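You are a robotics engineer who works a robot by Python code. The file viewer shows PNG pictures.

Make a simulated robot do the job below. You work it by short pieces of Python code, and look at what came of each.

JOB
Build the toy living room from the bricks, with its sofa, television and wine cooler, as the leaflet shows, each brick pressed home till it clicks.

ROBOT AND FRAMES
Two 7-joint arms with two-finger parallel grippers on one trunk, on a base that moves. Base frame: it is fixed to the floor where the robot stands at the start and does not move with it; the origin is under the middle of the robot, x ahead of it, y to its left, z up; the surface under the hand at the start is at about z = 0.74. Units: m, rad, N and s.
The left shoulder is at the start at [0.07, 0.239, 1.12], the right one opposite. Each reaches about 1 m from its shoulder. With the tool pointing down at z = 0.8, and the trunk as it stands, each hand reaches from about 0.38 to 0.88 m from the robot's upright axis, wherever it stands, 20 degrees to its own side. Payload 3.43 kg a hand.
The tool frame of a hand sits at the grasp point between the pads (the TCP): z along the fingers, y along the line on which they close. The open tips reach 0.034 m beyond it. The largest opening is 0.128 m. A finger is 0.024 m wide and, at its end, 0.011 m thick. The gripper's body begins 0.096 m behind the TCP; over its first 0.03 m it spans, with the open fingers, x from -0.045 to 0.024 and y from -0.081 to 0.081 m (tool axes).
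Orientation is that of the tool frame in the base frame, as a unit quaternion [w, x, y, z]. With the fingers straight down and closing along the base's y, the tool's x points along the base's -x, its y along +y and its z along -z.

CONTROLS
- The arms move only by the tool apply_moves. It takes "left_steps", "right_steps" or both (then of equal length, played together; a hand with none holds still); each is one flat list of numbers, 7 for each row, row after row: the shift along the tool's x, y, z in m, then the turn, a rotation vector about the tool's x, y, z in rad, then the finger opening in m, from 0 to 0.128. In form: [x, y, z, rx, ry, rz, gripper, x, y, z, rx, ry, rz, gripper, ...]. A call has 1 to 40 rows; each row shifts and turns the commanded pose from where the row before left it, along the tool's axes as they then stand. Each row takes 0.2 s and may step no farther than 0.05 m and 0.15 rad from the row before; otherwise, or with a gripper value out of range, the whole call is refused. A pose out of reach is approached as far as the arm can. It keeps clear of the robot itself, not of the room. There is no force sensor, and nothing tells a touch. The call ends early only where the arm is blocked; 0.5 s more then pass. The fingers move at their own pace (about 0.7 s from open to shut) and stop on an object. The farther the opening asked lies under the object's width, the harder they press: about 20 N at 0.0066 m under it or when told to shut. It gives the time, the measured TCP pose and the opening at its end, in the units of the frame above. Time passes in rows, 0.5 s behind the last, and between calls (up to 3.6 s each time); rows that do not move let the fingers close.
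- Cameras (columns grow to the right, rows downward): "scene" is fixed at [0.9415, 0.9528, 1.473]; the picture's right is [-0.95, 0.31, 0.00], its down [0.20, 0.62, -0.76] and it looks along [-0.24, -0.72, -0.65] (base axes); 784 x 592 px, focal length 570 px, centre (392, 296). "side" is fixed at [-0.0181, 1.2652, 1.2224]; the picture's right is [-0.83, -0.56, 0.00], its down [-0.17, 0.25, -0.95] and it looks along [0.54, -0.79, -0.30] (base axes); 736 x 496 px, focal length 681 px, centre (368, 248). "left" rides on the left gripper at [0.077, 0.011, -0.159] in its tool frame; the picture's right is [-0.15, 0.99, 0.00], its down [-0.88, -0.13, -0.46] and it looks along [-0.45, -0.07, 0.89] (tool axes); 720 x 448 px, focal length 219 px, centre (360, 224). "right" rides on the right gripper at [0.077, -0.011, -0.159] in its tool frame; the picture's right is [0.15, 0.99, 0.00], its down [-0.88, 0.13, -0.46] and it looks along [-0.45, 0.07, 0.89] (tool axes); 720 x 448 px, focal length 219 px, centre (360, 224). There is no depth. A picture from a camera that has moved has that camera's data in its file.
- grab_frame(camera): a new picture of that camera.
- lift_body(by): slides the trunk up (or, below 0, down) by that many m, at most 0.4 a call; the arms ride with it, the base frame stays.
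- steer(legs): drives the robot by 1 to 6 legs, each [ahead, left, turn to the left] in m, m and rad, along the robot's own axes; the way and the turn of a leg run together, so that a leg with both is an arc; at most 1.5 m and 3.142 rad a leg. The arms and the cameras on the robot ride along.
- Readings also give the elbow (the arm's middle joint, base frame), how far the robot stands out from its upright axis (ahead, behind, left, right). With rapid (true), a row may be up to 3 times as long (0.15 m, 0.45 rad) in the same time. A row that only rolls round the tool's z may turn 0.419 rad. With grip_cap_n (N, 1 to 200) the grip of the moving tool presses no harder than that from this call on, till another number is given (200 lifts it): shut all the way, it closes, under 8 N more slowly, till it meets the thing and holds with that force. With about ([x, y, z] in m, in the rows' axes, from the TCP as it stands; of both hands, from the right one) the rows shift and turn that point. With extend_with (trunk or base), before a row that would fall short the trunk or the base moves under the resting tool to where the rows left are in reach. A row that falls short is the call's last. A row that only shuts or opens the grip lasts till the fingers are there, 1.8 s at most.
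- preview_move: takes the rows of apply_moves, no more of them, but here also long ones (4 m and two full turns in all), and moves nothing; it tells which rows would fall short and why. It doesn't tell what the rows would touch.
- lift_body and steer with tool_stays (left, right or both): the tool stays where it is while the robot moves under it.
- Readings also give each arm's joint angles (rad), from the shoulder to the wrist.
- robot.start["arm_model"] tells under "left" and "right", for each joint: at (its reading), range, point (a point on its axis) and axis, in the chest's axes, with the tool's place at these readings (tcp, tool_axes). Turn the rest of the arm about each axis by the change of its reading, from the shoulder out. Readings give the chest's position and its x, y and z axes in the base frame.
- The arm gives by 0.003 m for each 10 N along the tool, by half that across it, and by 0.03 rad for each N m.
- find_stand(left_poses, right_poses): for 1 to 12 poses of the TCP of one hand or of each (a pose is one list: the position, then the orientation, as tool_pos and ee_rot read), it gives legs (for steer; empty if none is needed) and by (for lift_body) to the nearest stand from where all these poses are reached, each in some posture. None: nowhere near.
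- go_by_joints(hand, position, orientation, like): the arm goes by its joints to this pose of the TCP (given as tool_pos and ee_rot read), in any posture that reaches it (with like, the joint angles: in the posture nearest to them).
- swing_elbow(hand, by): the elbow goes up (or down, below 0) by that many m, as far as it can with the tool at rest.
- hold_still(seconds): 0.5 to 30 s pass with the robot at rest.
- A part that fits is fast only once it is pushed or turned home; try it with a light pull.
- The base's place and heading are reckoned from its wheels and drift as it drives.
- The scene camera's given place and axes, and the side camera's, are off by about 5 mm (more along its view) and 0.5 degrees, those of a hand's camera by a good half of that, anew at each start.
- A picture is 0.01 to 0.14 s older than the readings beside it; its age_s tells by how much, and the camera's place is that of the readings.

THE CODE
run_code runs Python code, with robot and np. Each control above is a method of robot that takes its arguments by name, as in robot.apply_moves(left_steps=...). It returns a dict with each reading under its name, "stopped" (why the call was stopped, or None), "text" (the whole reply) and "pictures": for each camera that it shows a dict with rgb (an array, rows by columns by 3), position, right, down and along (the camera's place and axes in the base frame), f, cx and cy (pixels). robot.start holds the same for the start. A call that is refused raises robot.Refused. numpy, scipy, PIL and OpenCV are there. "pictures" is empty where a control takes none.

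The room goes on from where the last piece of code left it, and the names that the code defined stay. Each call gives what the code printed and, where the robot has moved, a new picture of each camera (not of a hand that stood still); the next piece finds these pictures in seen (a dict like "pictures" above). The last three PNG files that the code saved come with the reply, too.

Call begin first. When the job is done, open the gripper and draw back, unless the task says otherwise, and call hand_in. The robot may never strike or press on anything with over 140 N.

Request:
begin()

```text
The code runs in /workdir/runs/start0.
t: 0.0
left_tool_pos: [0.6182, 0.405, 1.0194]
left_ee_rot: [0.0, 0.0, 1.0, 0.0]
left_gripper_width: 0.128
left_joint angles: [1.503, 0.923, -1.073, 1.599, 1.534, -2.012, 0.656]
left_elbow: [0.3512, 0.5637, 1.1177]
right_tool_pos: [0.4955, -0.1668, 1.0832]
right_ee_rot: [0.0, 0.0, 1.0, 0.0]
right_gripper_width: 0.1281
right_joint angles: [1.738, 0.644, -1.196, 2.012, -1.23, 1.934, -1.686]
right_elbow: [0.4246, -0.475, 1.1898]
trunk travel left (down, up): [-0.6, 0.34]
robot x, y, heading: [0.0017, -0.0008, -0.0]
stands out: [0.676, 0.299, 0.648, 0.551]
chest position: [0.0047, 0.0005, 1.119]
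chest axes: [[1.0, 0.0, -0.0042], [0.0, 1.0, -0.0007], [0.0042, 0.0007, 1.0]]
at 0 s; pictures: scene, right, left, side
```

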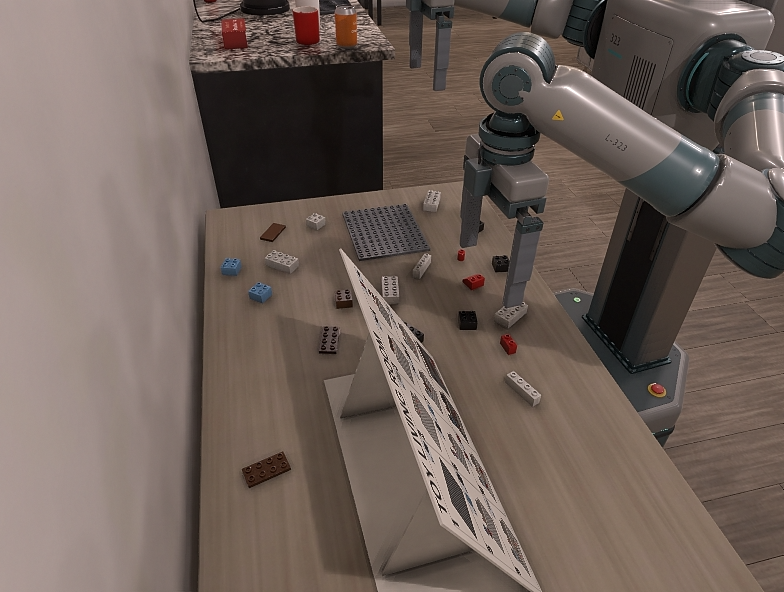

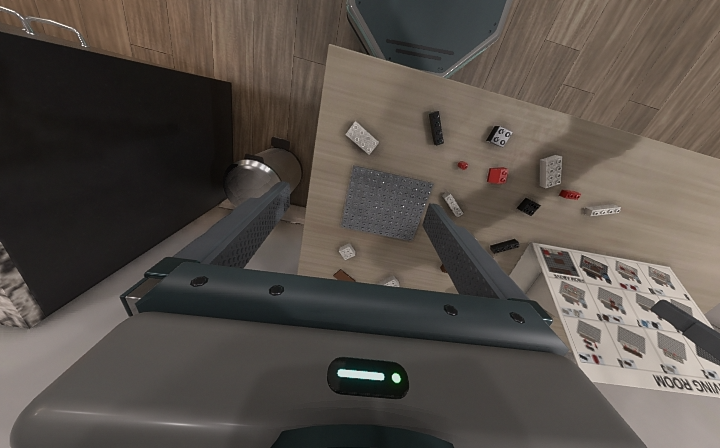

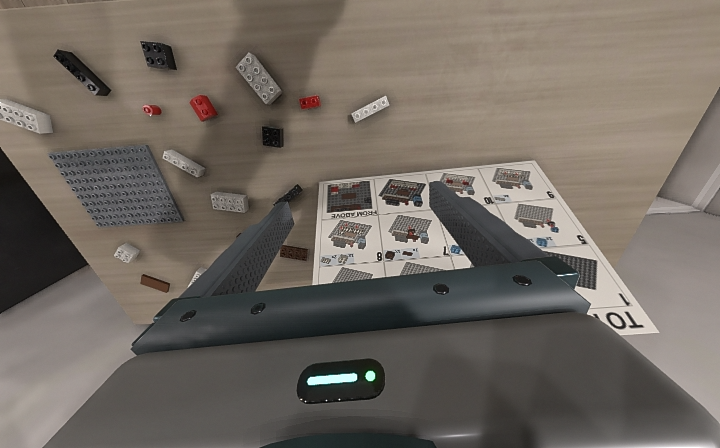

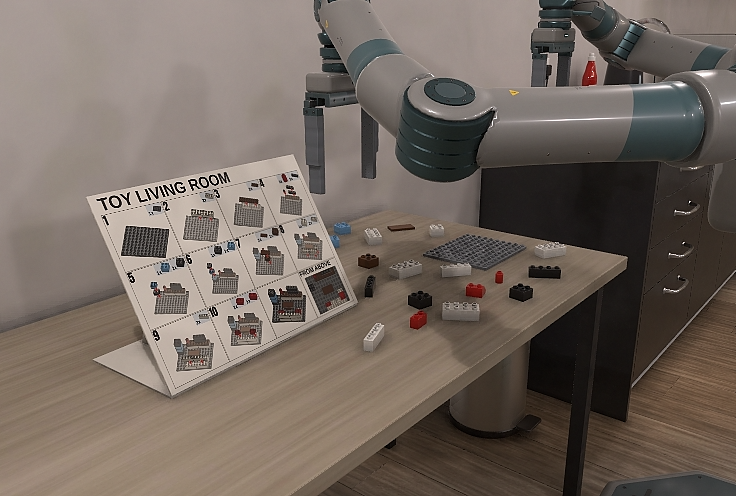

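```python
import numpy as np, cv2, json
from PIL import Image
s=robot.start
print(s.keys())
for k,v in s.items():
    if k not in ('pictures',): print(k, v)
for c,p in s['pictures'].items():
    print(c,{k:(v if k!='rgb' else v.shape) for k,v in p.items()})
im=s['pictures']['side']['rgb']
Image.fromarray(im[140:410,70:380]).resize((1240,1080),Image.LANCZOS).save('a.png')
im=s['pictures']['scene']['rgb']
Image.fromarray(im[170:510,190:570]).resize((1330,1190),Image.LANCZOS).save('b.png')
```

```text
dict_keys(['stopped', 'text', 't', 'left_tool_pos', 'left_ee_rot', 'left_gripper_width', 'left_joint angles', 'left_elbow', 'right_tool_pos', 'right_ee_rot', 'right_gripper_width', 'right_joint angles', 'right_elbow', 'trunk travel left (down, up)', 'robot x, y, heading', 'stands out', 'chest position', 'chest axes', 'pictures', 'arm_model'])
stopped None
text t: 0.0
left_tool_pos: [0.6182, 0.405, 1.0194]
left_ee_rot: [0.0, 0.0, 1.0, 0.0]
left_gripper_width: 0.128
left_joint angles: [1.503, 0.923, -1.073, 1.599, 1.534, -2.012, 0.656]
left_elbow: [0.3512, 0.5637, 1.1177]
right_tool_pos: [0.4955, -0.1668, 1.0832]
right_ee_rot: [0.0, 0.0, 1.0, 0.0]
right_gripper_width: 0.1281
right_joint angles: [1.738, 0.644, -1.196, 2.012, -1.23, 1.934, -1.686]
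right_elbow: [0.4246, -0.475, 1.1898]
trunk travel left (down, up): [-0.6, 0.34]
robot x, y, heading: [0.0017, -0.0008, -0.0]
stands out: [0.676, 0.299, 0.648, 0.551]
chest position: [0.0047, 0.0005, 1.119]
chest axes: [[1.0, 0.0, -0.0042], [0.0, 1.0, -0.0007], [0.0042, 0.0007, 1.0]]
t 0.0
left_tool_pos [0.6182, 0.405, 1.0194]
left_ee_rot [0.0, 0.0, 1.0, 0.0]
left_gripper_width 0.128
left_joint angles [1.503, 0.923, -1.073, 1.599, 1.534, -2.012, 0.656]
left_elbow [0.3512, 0.5637, 1.1177]
right_tool_pos [0.4955, -0.1668, 1.0832]
right_ee_rot [0.0, 0.0, 1.0, 0.0]
right_gripper_width 0.1281
right_joint angles [1.738, 0.644, -1.196, 2.012, -1.23, 1.934, -1.686]
right_elbow [0.4246, -0.475, 1.1898]
trunk travel left (down, up) [-0.6, 0.34]
robot x, y, heading [0.0017, -0.0008, -0.0]
stands out [0.676, 0.299, 0.648, 0.551]
chest position [0.0047, 0.0005, 1.119]
chest axes [[1.0, 0.0, -0.0042], [0.0, 1.0, -0.0007], [0.0042, 0.0007, 1.0]]
arm_model {'left': {'at': [1.5022, 0.92276, -1.07373, 1.59872, 1.53467, -2.01167, 0.65677], 'range': [[-1.15192, 2.96706], [-0.40143, 2.56563], [-2.56563, 2.56563], [0.03491, 2.51327], [-2.86234, 2.86234], [-2.00713, 2.00713], [-3.00197, 3.00197]], 'point': [[0.0653, 0.1625, 0.0007], [0.0653, 0.2387, 0.0008], [0.1428, 0.3411, -0.0041], [0.3473, 0.5629, -0.0016], [0.4444, 0.5288, 0.044], [0.6076, 0.4023, 0.1427], [0.608, 0.4024, 0.0877]], 'axis': [[0.0, -1.0, -0.0007], [0.0644, -0.0007, 0.9979], [-0.6024, -0.7972, 0.0383], [0.3227, -0.2872, -0.9019], [-0.713, 0.5529, -0.4312], [-0.6105, -0.792, -0.0062], [-0.0077, -0.0019, 1.0]], 'slides': [False, False, False, False, False, False, False], 'tcp': [0.6094, 0.4027, -0.0933], 'tool_axes': [[-1.0, 0.0, -0.0077], [0.0, 1.0, 0.0019], [0.0077, 0.0019, -1.0]]}, 'right': {'at': [1.73835, 0.6449, -1.19485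, 2.01236, -1.23046, 1.93313, -1.68581], 'range': [[-1.15192, 2.96706], [-0.40143, 2.56563], [-2.56563, 2.56563], [0.03491, 2.51327], [-2.86234, 2.86234], [-2.00713, 2.00713], [-3.00197, 3.00197]], 'point': [[0.0653, -0.1641, 0.0005], [0.0653, -0.2402, 0.0005], [0.1666, -0.3175, 0.018], [0.4186, -0.4735, 0.0737], [0.4599, -0.3808, 0.1224], [0.4839, -0.1683, 0.2039], [0.4843, -0.1682, 0.1489]], 'axis': [[0.0, -1.0, -0.0007], [0.1708, 0.0007, -0.9853], [0.7875, -0.6012, 0.1361], [-0.3764, -0.2941, 0.8786], [0.1047, 0.9287, 0.3557], [-0.9934, 0.1148, -0.0072], [0.0073, 0.0006, -1.0]], 'slides': [False, False, False, False, False, False, False], 'tcp': [0.4856, -0.1681, -0.0321], 'tool_axes': [[-1.0, 0.0, -0.0073], [0.0, 1.0, 0.0006], [0.0073, 0.0006, -1.0]]}}
scene {'position': array([0.9415, 0.9528, 1.473 ]), 'right': array([-0.9502,  0.3116,  0.    ]), 'down': array([ 0.2027,  0.6181, -0.7595]), 'along': array([-0.2367, -0.7217, -0.6505]), 'f': 569.7, 'cx': 392.0, 'cy': 296.0, 'age_s': 0.042, 'rgb': (592, 784, 3)}
right {'position': array([ 0.4189, -0.1783,  1.2447]), 'right': array([-0.1476,  0.989 , -0.0015]), 'down': array([0.8811, 0.1322, 0.4541]), 'along': array([ 0.4493,  0.0657, -0.8909]), 'f': 219.2, 'cx': 360.0, 'cy': 224.0, 'age_s': 0.019, 'rgb': (448, 720, 3)}
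left {'position': array([0.5412, 0.4153, 1.179 ]), 'right': array([ 0.146 ,  0.9893, -0.001 ]), 'down': array([ 0.8811, -0.1296,  0.4549]), 'along': array([ 0.4499, -0.0673, -0.8905]), 'f': 219.2, 'cx': 360.0, 'cy': 224.0, 'age_s': 0.032, 'rgb': (448, 720, 3)}
side {'position': array([-0.0181,  1.2652,  1.2224]), 'right': array([-0.826 , -0.5637,  0.    ]), 'down': array([-0.17  ,  0.2492, -0.9534]), 'along': array([ 0.5374, -0.7875, -0.3017]), 'f': 681.4, 'cx': 368.0, 'cy': 248.0, 'age_s': 0.016, 'rgb': (496, 736, 3)}
at 0 s; pictures: a.png, b.png
```

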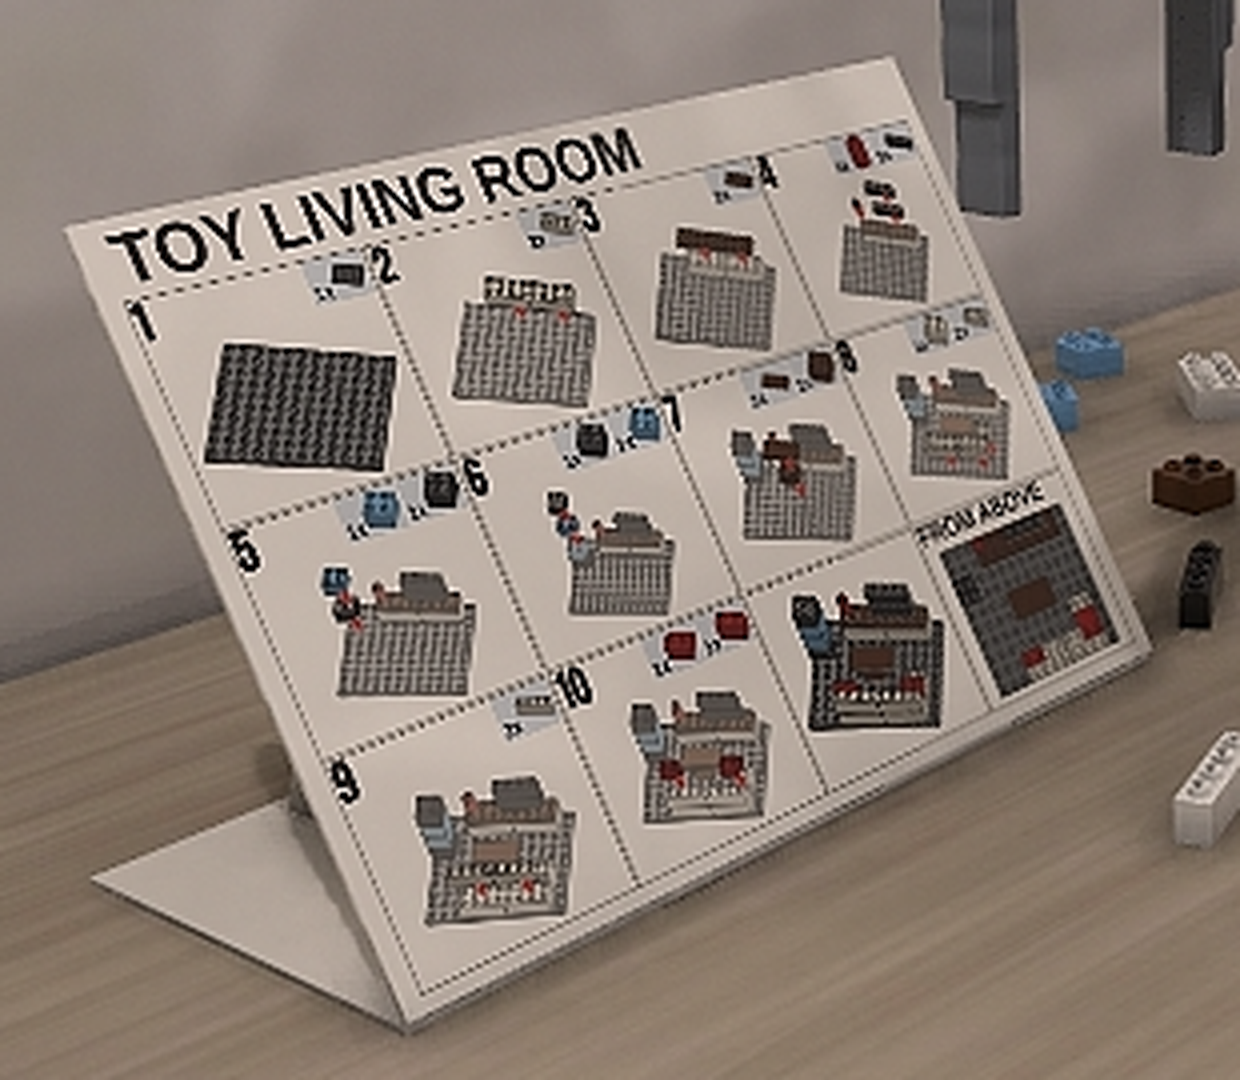

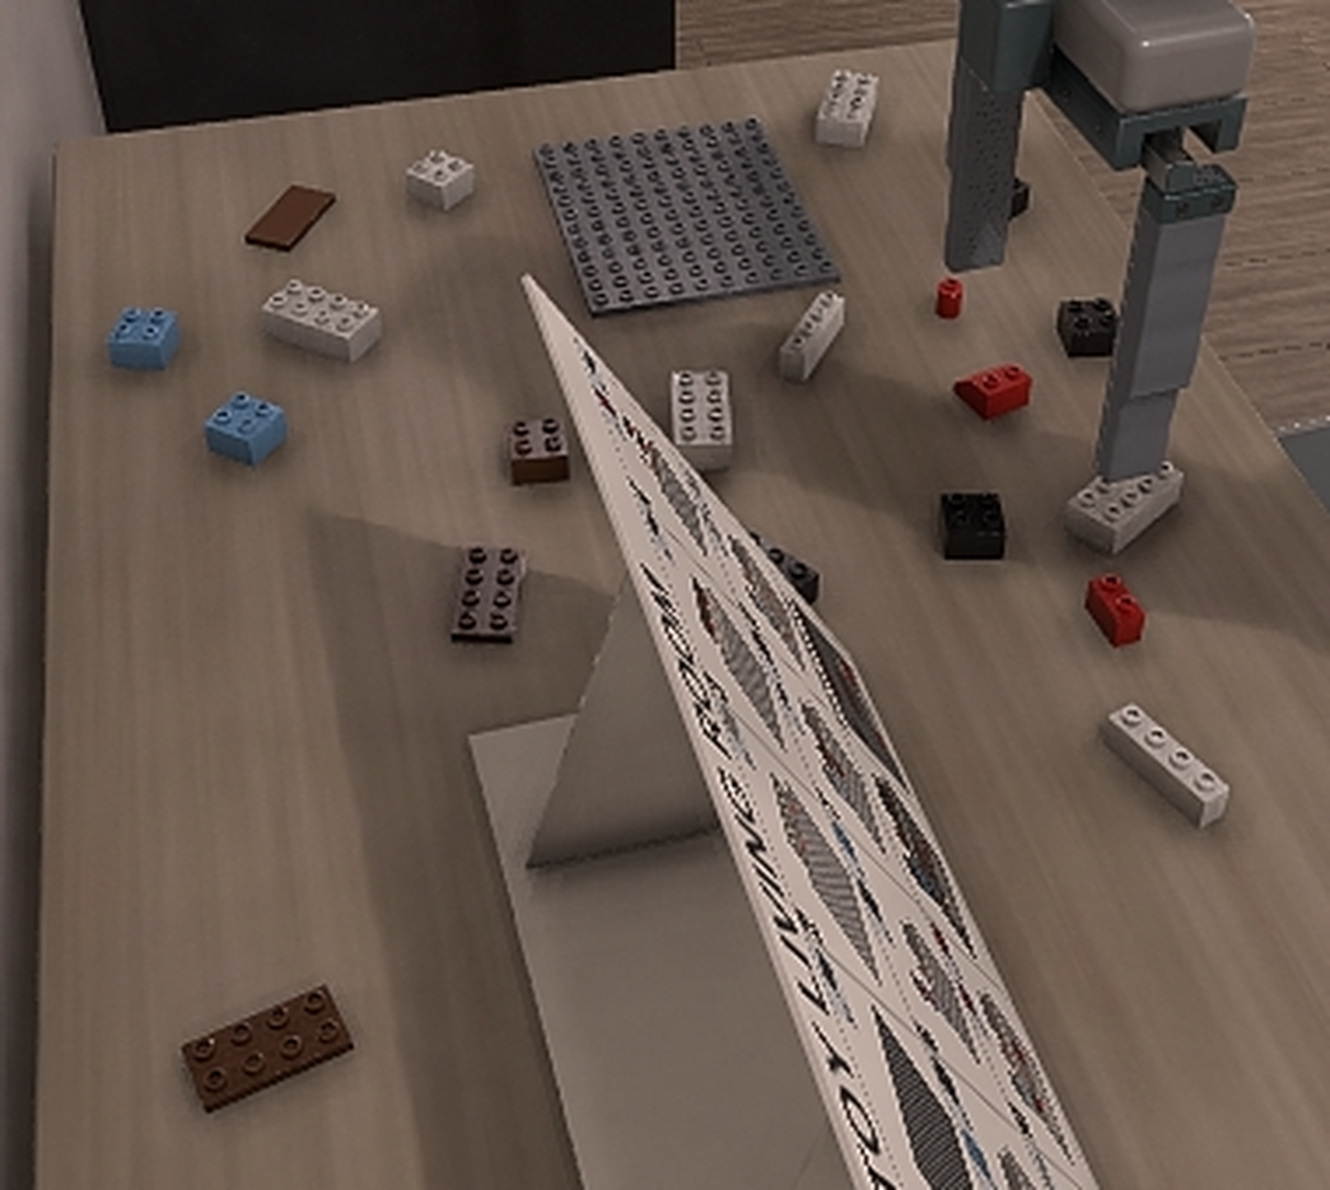

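```python
from scipy.spatial.transform import Rotation as Rot
import time
def ray(p,u,v):
    d=np.array(p['along'])+np.array(p['right'])*(u-p['cx'])/p['f']+np.array(p['down'])*(v-p['cy'])/p['f']
    return np.array(p['position']),d/np.linalg.norm(d)
def onz(p,u,v,z):
    o,d=ray(p,u,v); return o+d*(z-o[2])/d[2]
def proj(p,X):
    X=np.asarray(X,float)-np.array(p['position'])
    z=X@np.array(p['along'])
    return np.stack([p['cx']+p['f']*(X@np.array(p['right']))/z,p['cy']+p['f']*(X@np.array(p['down']))/z],-1)
def tri(obs):
    A=np.zeros((3,3));b=np.zeros(3)
    for p,u,v in obs:
        o,d=ray(p,u,v);M=np.eye(3)-np.outer(d,d);A+=M;b+=M@o
    X=np.linalg.solve(A,b)
    return X,[np.round(proj(p,X)-[u,v],1) for p,u,v in obs]
np.set_printoptions(precision=4,suppress=True,linewidth=160)
P0=s['pictures']
print('TR',tri([(P0['side'],293,154),(P0['scene'],340,249)]))
print('TL',tri([(P0['side'],87,196),(P0['scene'],441,525),(P0['left'],659,332)]))
print('BL',tri([(P0['side'],172,398),(P0['left'],536,160)]))
print('BR',tri([(P0['side'],358,303),(P0['left'],319,181),(P0['right'],532,243)]))
for nm,uv in dict(a=(343,212),b=(407,205),c=(430,250),d=(359,260)).items(): print(nm,onz(P0['scene'],*uv,0.745))
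for uv in [(349,165),(432,180),(416,241),(342,227)]: print(onz(P0['right'],*uv,0.745))
for uv in [(206,210),(463,182),(765,592),(199,590)]: print('table',onz(P0['scene'],*uv,0.74))
B=dict(tile=(273,232),w22=(316,220),w24a=(432,200),w24b=(282,261),bl1=(231,266),bl2=(260,291),br22=(344,297),brp1=(329,339),brp2=(266,468),w24c=(390,288),w14a=(422,264),cyl=(461,255),slope=(474,281),k22a=(500,262),k22b=(468,319),w24d=(511,314),r12=(508,343),w14b=(523,386),k14a=(416,332),k14b=(480,224))
for k,uv in B.items(): print(k,onz(P0['scene'],*uv,0.755))
```

```text
TR (array([0.8062, 0.3079, 1.0044]), [array([-1.2,  1.8]), array([ 0.6, -2.8])])
TL (array([0.8221, 0.7298, 1.0055]), [array([-3.7,  1.6]), array([ 1.8, -6.1]), array([-1.7, -0.2])])
BL (array([0.6697, 0.7355, 0.7477]), [array([-1.5, -0.8]), array([-0.8, -0.9])])
BR (array([0.6531, 0.3156, 0.7496]), [array([-0.4, -0.5]), array([0.2, 1.2]), array([ 0.2, -1.3])])
a [ 0.6916 -0.1823  0.745 ]
b [ 0.5369 -0.1646  0.745 ]
c [0.5505 0.0251 0.745 ]
d [0.7065 0.0118 0.745 ]
[ 0.5272 -0.1879  0.745 ]
[0.5328 0.0068 0.745 ]
[0.699  0.0135 0.745 ]
[ 0.6864 -0.186   0.745 ]
table [ 1.0002 -0.3012  0.74  ]
table [ 0.3597 -0.2331  0.74  ]
table [0.413 0.815 0.74 ]
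table [1.075  0.5954 0.74  ]
tile [ 0.864  -0.1349  0.755 ]
w22 [ 0.7624 -0.1529  0.755 ]
w24a [ 0.4776 -0.152   0.755 ]
w24b [ 0.8634 -0.022   0.755 ]
bl1 [ 0.9664 -0.0378  0.755 ]
bl2 [0.9211 0.0614 0.755 ]
br22 [0.7694 0.1301 0.755 ]
brp1 [0.8235 0.2331 0.755 ]
brp2 [0.9698 0.4599 0.755 ]
w24c [0.6764 0.132  0.755 ]
w14a [0.5893 0.0787 0.755 ]
cyl [0.5   0.075 0.755]
slope [0.5101 0.1635 0.755 ]
k22a [0.4326 0.1229 0.755 ]
k22b [0.567  0.2622 0.755 ]
w24d [0.4851 0.2746 0.755 ]
r12 [0.5252 0.3414 0.755 ]
w14b [0.5472 0.438  0.755 ]
k14a [0.6702 0.2646 0.755 ]
k14b [ 0.4118 -0.0205  0.755 ]
at 0 s; pictures: none, as the robot has not moved
```

```python
ST={'last':s}
def q2R(q): return Rot.from_quat([q[1],q[2],q[3],q[0]]).as_matrix()
def R2q(R):
    q=Rot.from_matrix(R).as_quat(); return [q[3],q[0],q[1],q[2]]
def pose(h,r=None):
    r=r or ST['last']; return np.array(r[h+'_tool_pos']),q2R(r[h+'_ee_rot'])
CMD={h:[*pose(h),0.128] for h in('left','right')}
RD=np.array([[-1.,0,0],[0,1,0],[0,0,-1]])
def Rz(a): return Rot.from_rotvec([0,0,a]).as_matrix()
def Ry(a): return Rot.from_rotvec([0,a,0]).as_matrix()
def Rx(a): return Rot.from_rotvec([a,0,0]).as_matrix()
def mkrows(p0,R0,p1,R1,g,ds=0.04,da=0.12,nmin=1):
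    rv=Rot.from_matrix(R0.T@R1).as_rotvec()
    n=max(nmin,int(np.ceil(np.linalg.norm(p1-p0)/ds-1e-9)),int(np.ceil(np.linalg.norm(rv)/da-1e-9)))
    rows=[];R=R0.copy()
    for i in range(n):
        rows.append([*(R.T@((p1-p0)/n)),*(rv/n),g]); R=R@Rot.from_rotvec(rv/n).as_matrix()
    return rows
def flat(rows): return [float(x) for r in rows for x in r]
def prev(h,p,R):
    p0,R0,g=CMD[h]
    rows=mkrows(p0,R0,np.array(p,float),R,g)
    r=robot.preview_move(**{h+'_steps':flat(rows)}); print(r['text']); return r
Rv=Ry(-np.radians(50))@RD
print(Rv)
camL=np.array([0.077,0.011,-0.159])
pc=np.array([0.525,0.53,0.985])
pt=pc-Rv@camL
print(pt, pt+Rv[:,2]*0.034)
nL=np.array([-0.86,0.035,0.51]);nL/=np.linalg.norm(nL);cL=np.array([0.738,0.522,0.877])
print('tip clearance',(pt+Rv[:,2]*0.034-cL)@nL)
r=prev('left',pt,Rv)
```

```text
[[-0.6428  0.      0.766 ]
 [ 0.      1.      0.    ]
 [-0.766   0.     -0.6428]]
[0.6963 0.519  0.9418] [0.7223 0.519  0.9199]
tip clearance 0.035238234761025874
every row is in reach
at 0 s; pictures: scene, side
```

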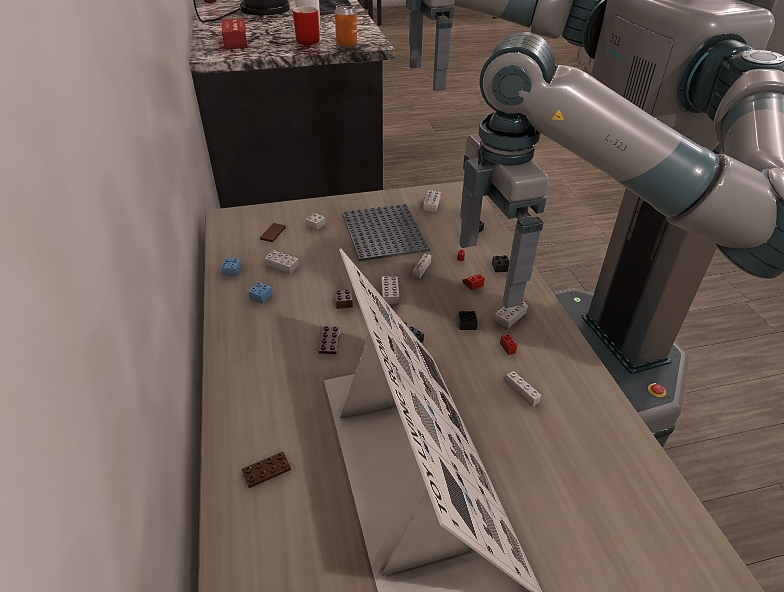

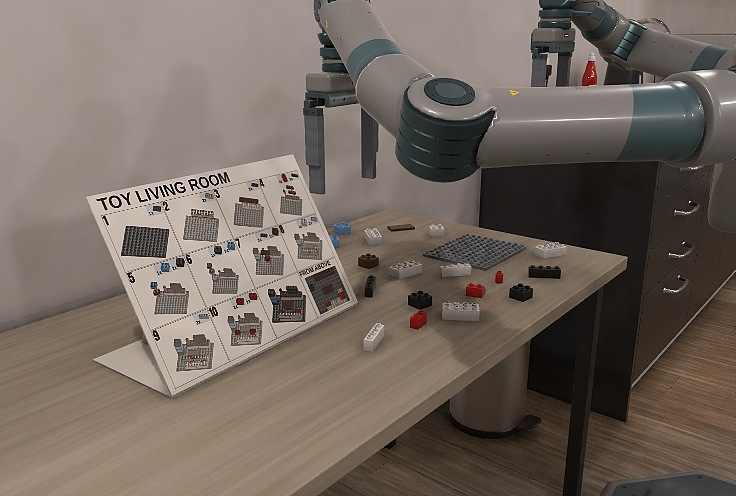

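```python
def apply(h,rows,**kw):
    out=None
    for i in range(0,len(rows),40):
        ch=rows[i:i+40]
        out=robot.apply_moves(**{h+'_steps':flat(ch)},**kw); ST['last']=out
        p,R,g=CMD[h]; p=p.copy()
        for r in ch:
            p=p+R@np.array(r[:3]); R=R@Rot.from_rotvec(r[3:6]).as_matrix(); g=r[6]
        CMD[h]=[p,R,g]
        if out['stopped']:
            print('STOPPED:',out['stopped']); CMD[h]=[*pose(h),g]; break
    return out
def rep(h):
    p,R=pose(h); pc_,Rc,g=CMD[h]
    print(h,'pos',p,'err mm',np.round((p-pc_)*1000,1),'rot err deg',np.round(np.degrees(Rot.from_matrix(R@Rc.T).as_rotvec()),2),'grip',ST['last'][h+'_gripper_width'])
def go(h,p=None,R=None,g=None,ds=0.04,da=0.12,nmin=1,quiet=False,**kw):
    p0,R0,g0=CMD[h]
    p=p0 if p is None else np.array(p,float); R=R0 if R is None else R; g=g0 if g is None else g
    out=apply(h,mkrows(p0,R0,p,R,g,ds,da,nmin),**kw)
    if not quiet: rep(h)
    return out
r=go('left',[0.685,0.519,0.945],Rv)
print(r['text'])
LC=dict(TL=np.array([0.8221,0.7298,1.0055]),TR=np.array([0.8062,0.3079,1.0044]),BR=np.array([0.6531,0.3156,0.7496]),BL=np.array([0.6697,0.7355,0.7477]))
def rect_leaf(p,S=3.5,box=(0,0,420,297)):
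    x0,y0,x1,y1=box
    U,V=np.meshgrid(np.arange(x0,x1,1/S),np.arange(y0,y1,1/S))
    X=LC['TL']+(LC['TR']-LC['TL'])*U[...,None]/420+(LC['BL']-LC['TL'])*V[...,None]/297
    uv=proj(p,X).astype(np.float32)
    return cv2.remap(p['rgb'],uv[...,0],uv[...,1],cv2.INTER_CUBIC)
def save(n,a): Image.fromarray(a).save(n)
save('a.png',rect_leaf(r['pictures']['left']))
```

```text
left pos [0.6828 0.5176 0.9474] err mm [-2.2 -1.4  2.4] rot err deg [-0.1  -0.16 -0.05] grip 0.128
t: 3.1
left_tool_pos: [0.6828, 0.5176, 0.9474]
left_ee_rot: [0.424, 0.0, 0.906, -0.001]
left_gripper_width: 0.128
left_joint angles: [1.061, 1.339, -1.03, 1.878, 0.984, -0.897, 0.663]
left_elbow: [0.1885, 0.6504, 1.079]
right_tool_pos: [0.4953, -0.1664, 1.0836]
right_ee_rot: [0.0, 0.0, 1.0, -0.001]
right_gripper_width: 0.1281
right_joint angles: [1.73, 0.648, -1.199, 2.018, -1.239, 1.929, -1.686]
right_elbow: [0.4267, -0.4728, 1.1935]
left joints allow a turn about the tool's z of: [3.665, -2.443]
trunk travel left (down, up): [-0.6, 0.34]
robot x, y, heading: [0.0017, -0.0008, -0.0]
stands out: [0.717, 0.299, 0.727, 0.551]
chest position: [0.0044, 0.0001, 1.1253]
chest axes: [[1.0, 0.0, -0.0035], [0.0, 1.0, -0.0011], [0.0035, 0.0011, 1.0]]
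Traceback (most recent call last):
  File "code4", line 33, in <module>
    save('a.png',rect_leaf(r['pictures']['left']))
                           ~~~~~~~~~~~~~^^^^^^^^
KeyError: 'left'
at 3 s; pictures: scene, left, side
```

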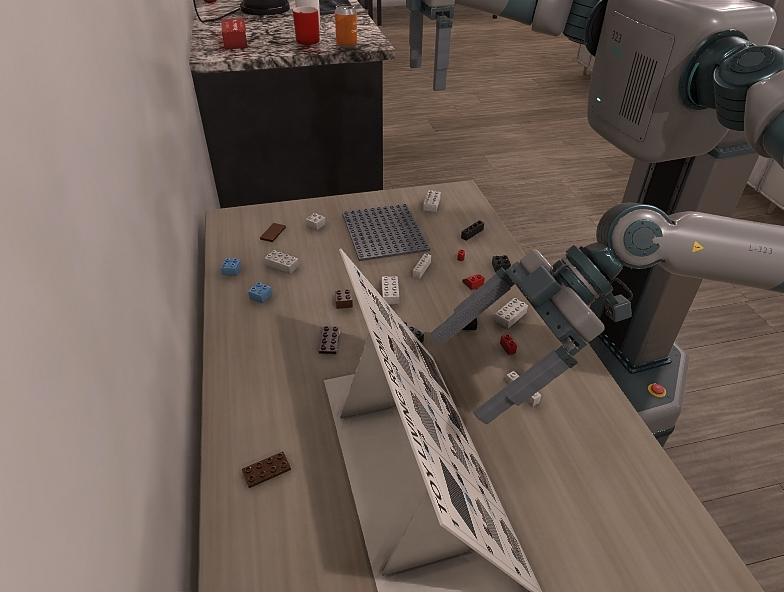

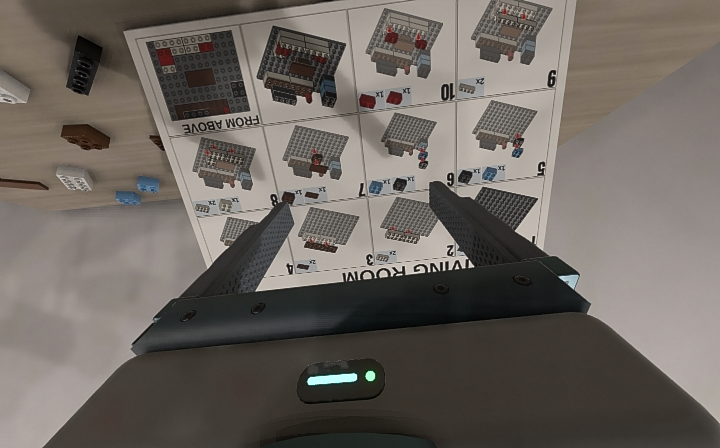

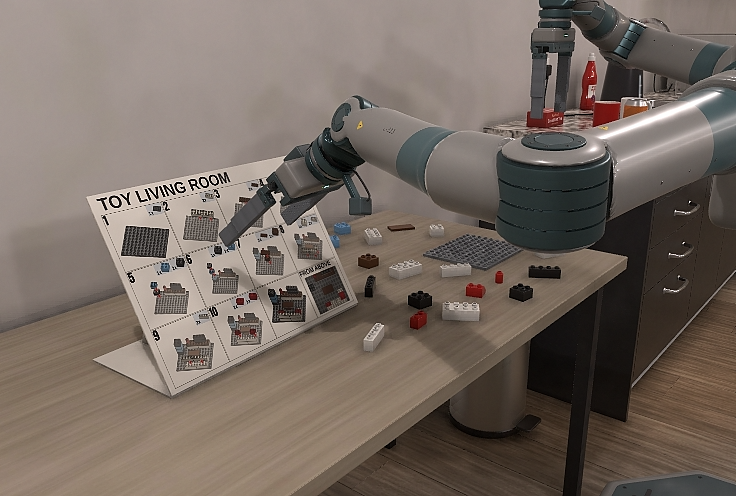

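```python
def grab(c):
    r=robot.grab_frame(camera=c)
    if 'left_tool_pos' in r: ST['last']=r
    return r['pictures'][c]
r=robot.grab_frame(camera='left'); print(r.keys()); print(r['text'])
pL=r['pictures']['left']
save('a.png',rect_leaf(pL))
print({k:v for k,v in pL.items() if k!='rgb'})
```

```text
dict_keys(['stopped', 'text', 'taken', 'pictures'])
taken
{'position': array([0.511 , 0.5279, 0.989 ]), 'right': array([0.0951, 0.9896, 0.1082]), 'down': array([ 0.2166, -0.1266,  0.968 ]), 'along': array([ 0.9716, -0.0687, -0.2263]), 'f': 219.2, 'cx': 360.0, 'cy': 224.0, 'age_s': 0.038}
at 3 s; pictures: a.png
```

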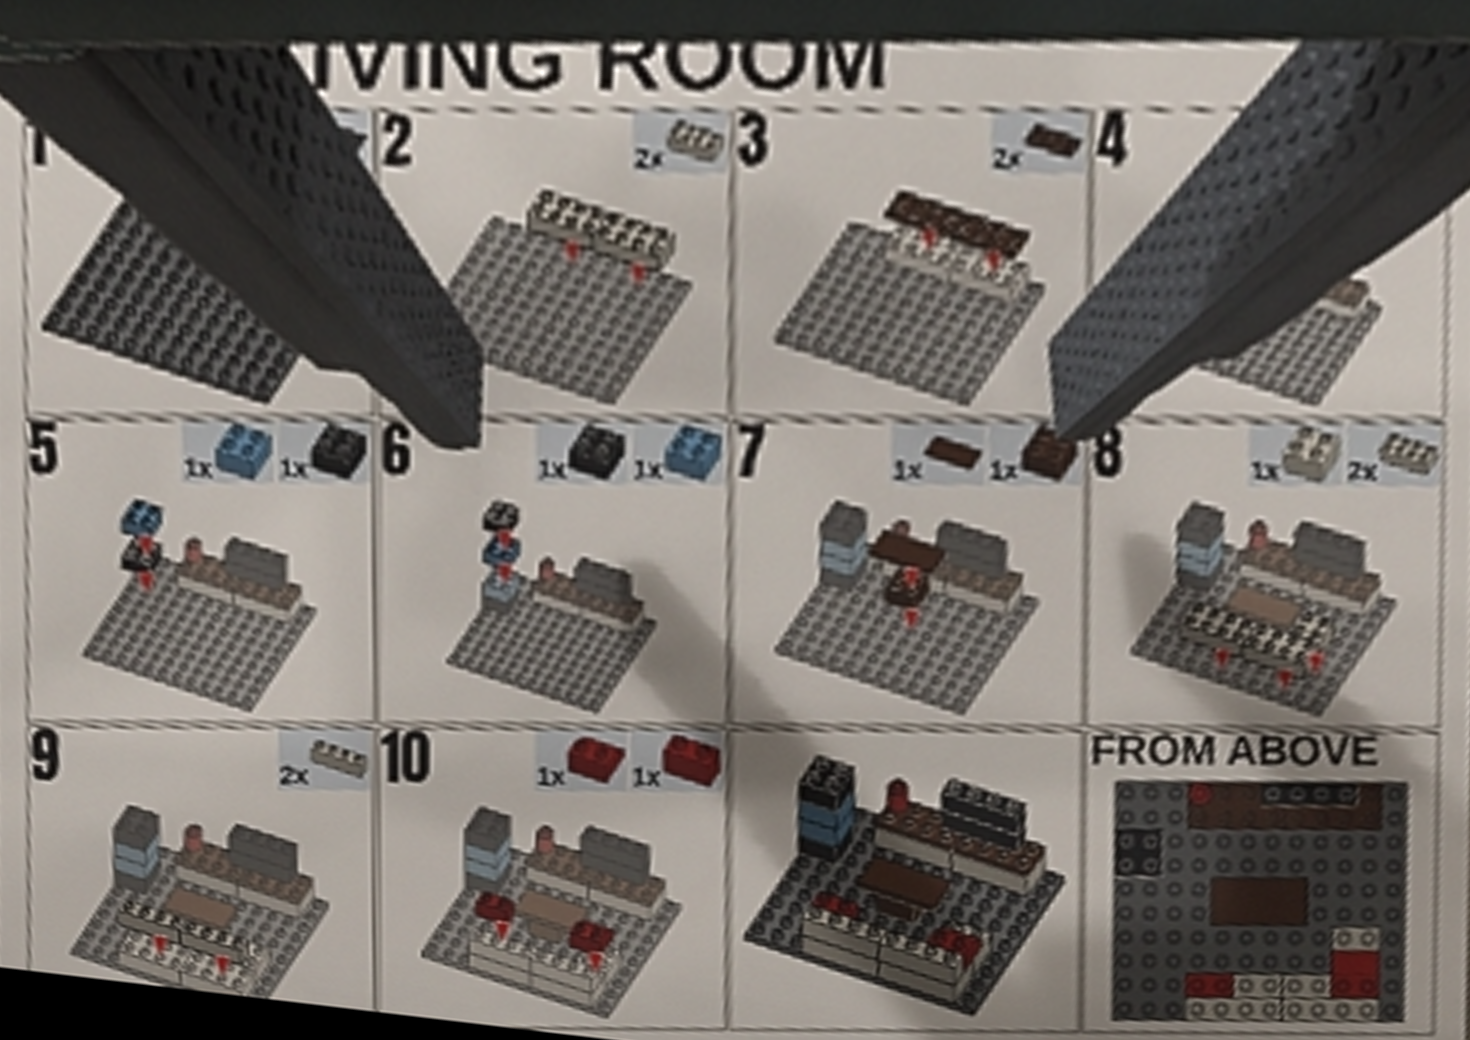

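```python
def grab(c):
    return robot.grab_frame(camera=c)['pictures'][c]
eU=(LC['TR']-LC['TL']);eU/=np.linalg.norm(eU);eV=(LC['BL']-LC['TL']);eV-=eU*(eU@eV);eV/=np.linalg.norm(eV)
nL=np.cross(eV,eU); print(nL)
if nL[0]>0:nL=-nL
def leafpt(u,v): return LC['TL']+(LC['TR']-LC['TL'])*u/420+(LC['BL']-LC['TL'])*v/297
def keypts(p,R,g):
    pts=[[sx*0.012,sy*(g/2+0.011),0.034] for sx in(-1,1) for sy in(-1,1)]+[[x,y,-0.096] for x in(-0.045,0.024) for y in(-0.081,0.081)]+[[0.105,y,z] for y in(-0.04,0.05) for z in(-0.15,-0.19)]
    return p+np.array(pts)@R.T
def leafview(u,v,th,clear=0.025,va=0):
    R=Ry(-np.radians(90-th))@RD
    d=R@np.array([np.sin(np.radians(va)),0,np.cos(np.radians(va))])
    for L in np.arange(0.1,0.4,0.002):
        pt=leafpt(u,v)-d*L-R@camL
        k=keypts(pt,R,0.128)
        if ((k-LC['TL'])@nL).min()>clear: break
    print('L',L,'pt',pt,'minz',k[:,2].min())
    return pt,R
pt,R=leafview(310,250,15,va=3); prev('left',pt,R)
```

```text
[-0.8601  0.0311  0.5092]
L 0.2020000000000001 pt [0.6635 0.4122 0.8833] minz 0.820730866556451
every row is in reach
at 3 s; pictures: scene, side
```

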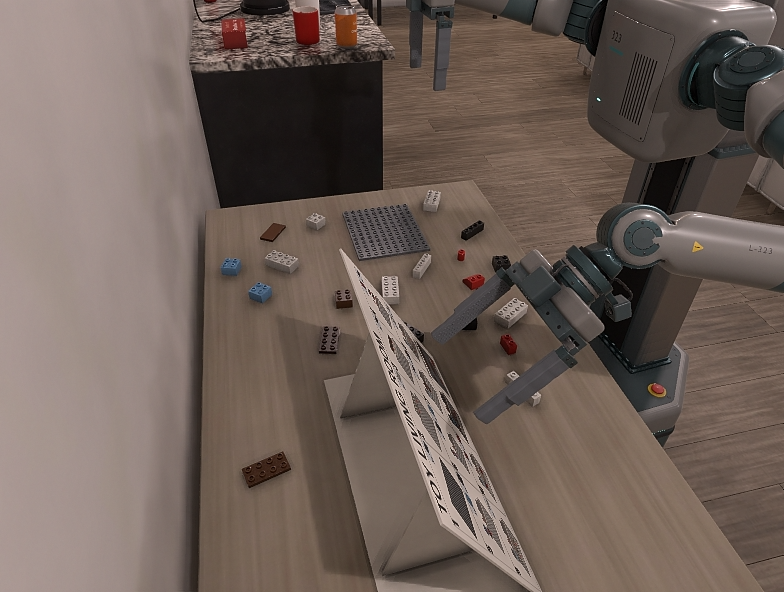

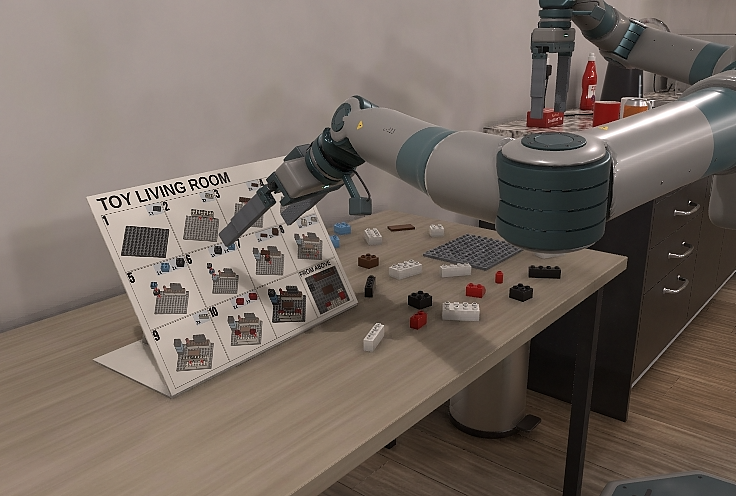

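```python
go('left',pt+nL*0.03,R); r=go('left',pt,R); print(r['left_elbow'],r['left_joint angles'])
pL2=grab('left')
save('a.png',rect_leaf(pL2,7,(205,195,420,300)))
save('b.png',rect_leaf(pL2,7,(205,110,420,215)))
```

```text
left pos [0.636 0.412 0.899] err mm [-1.7 -1.1  0.4] rot err deg [ 0.16  0.21 -0.02] grip 0.128
left pos [0.6615 0.4096 0.8852] err mm [-2.  -2.6  1.9] rot err deg [ 0.21  0.11 -0.27] grip 0.128
[0.1823, 0.6336, 0.9991] [0.618, 1.23, -0.963, 2.128, -0.15, -0.82, 1.477]
at 5 s; pictures: scene, left, side, a.png, b.png
```

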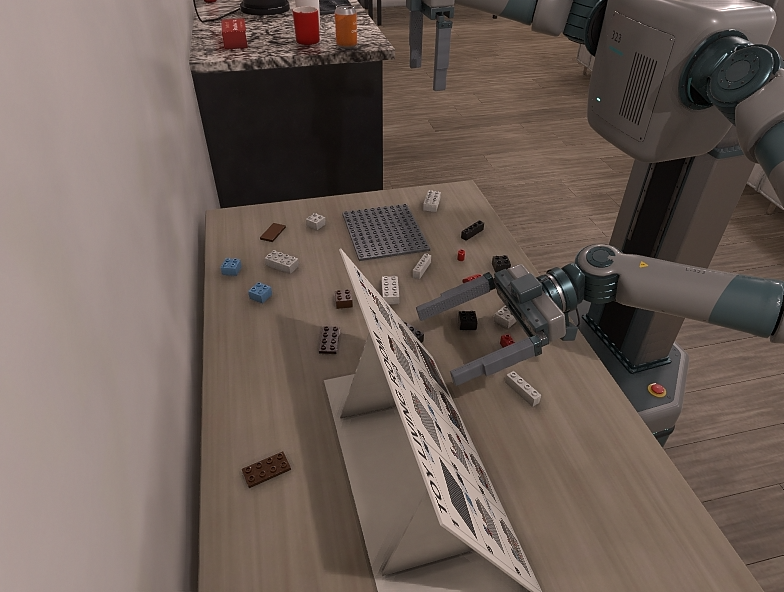

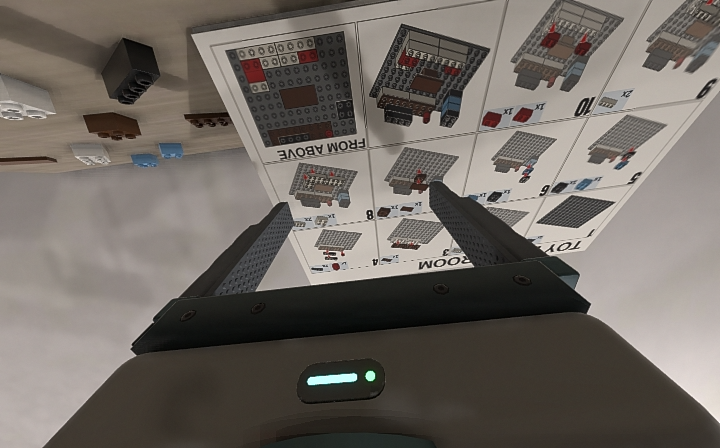

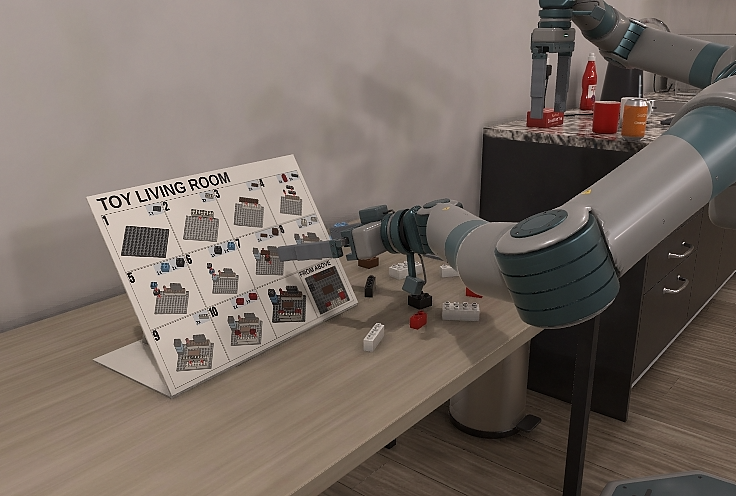

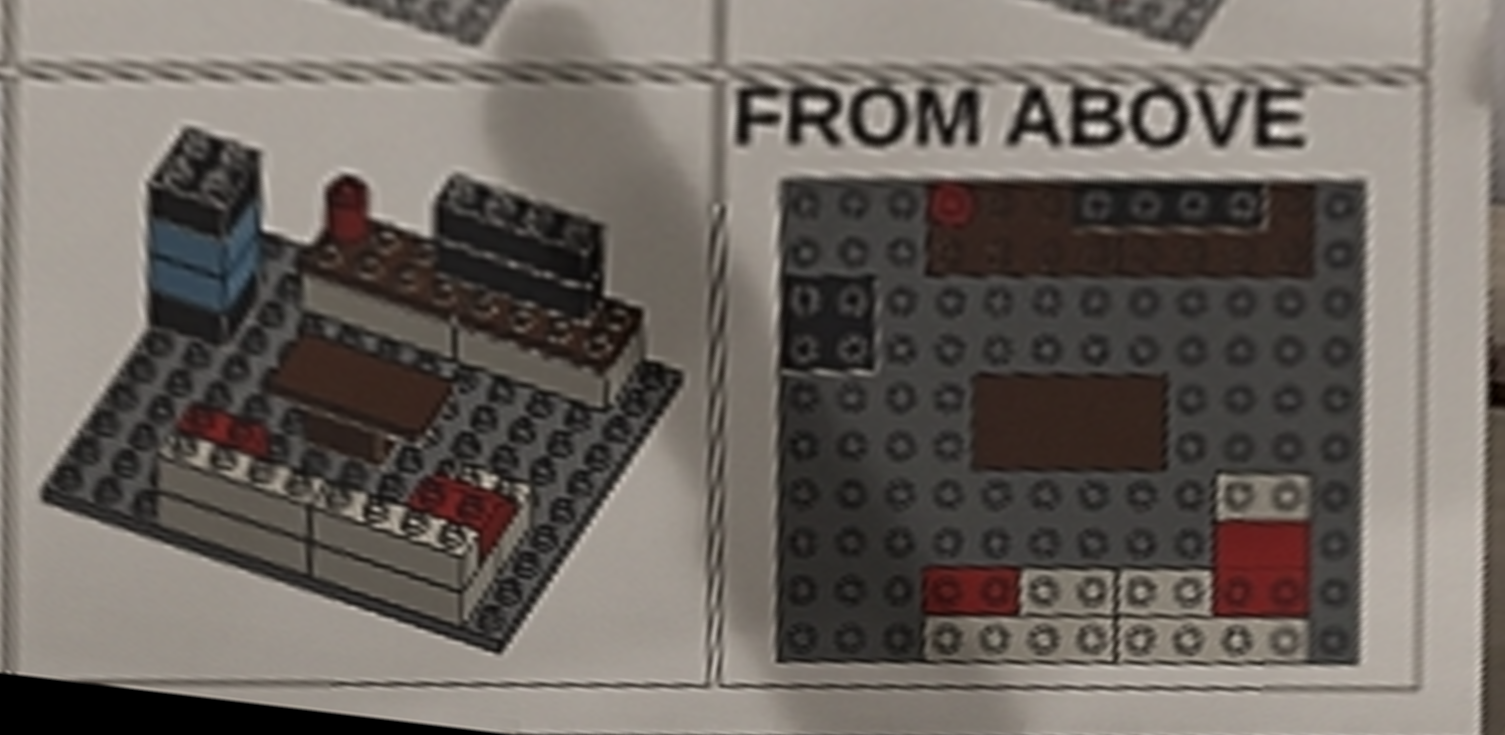

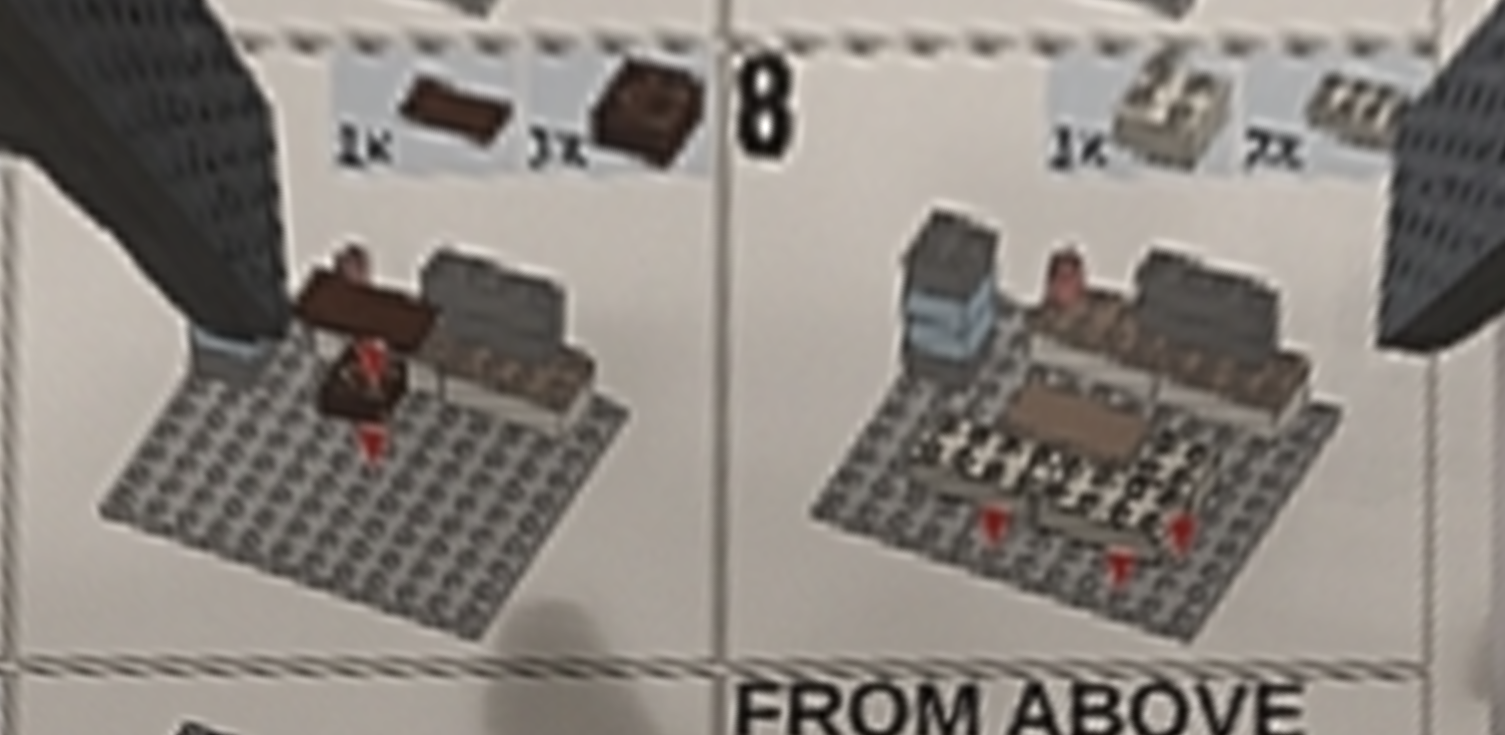

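```python
LV={}
for nm,(u,v) in dict(a=(310,165),b=(310,80),c=(110,250)).items():
    pt,R=leafview(u,v,15,va=0)
    go('left',pt,R,quiet=True); LV[nm]=grab('left')
save('a.png',rect_leaf(LV['a'],7,(205,110,420,215)))
save('b.png',rect_leaf(LV['b'],7,(205,25,420,125)))
save('c.png',rect_leaf(LV['c'],7,(0,195,215,300)))
```

```text
L 0.2040000000000001 pt [0.7022 0.4106 0.9475] minz 0.8848896636747706
L 0.2040000000000001 pt [0.7458 0.4089 1.0213] minz 0.9586708084559156
L 0.2040000000000001 pt [0.6661 0.6131 0.8742] minz 0.8116323284174355
at 10 s; pictures: scene, left, side, a.png, b.png, c.png
```

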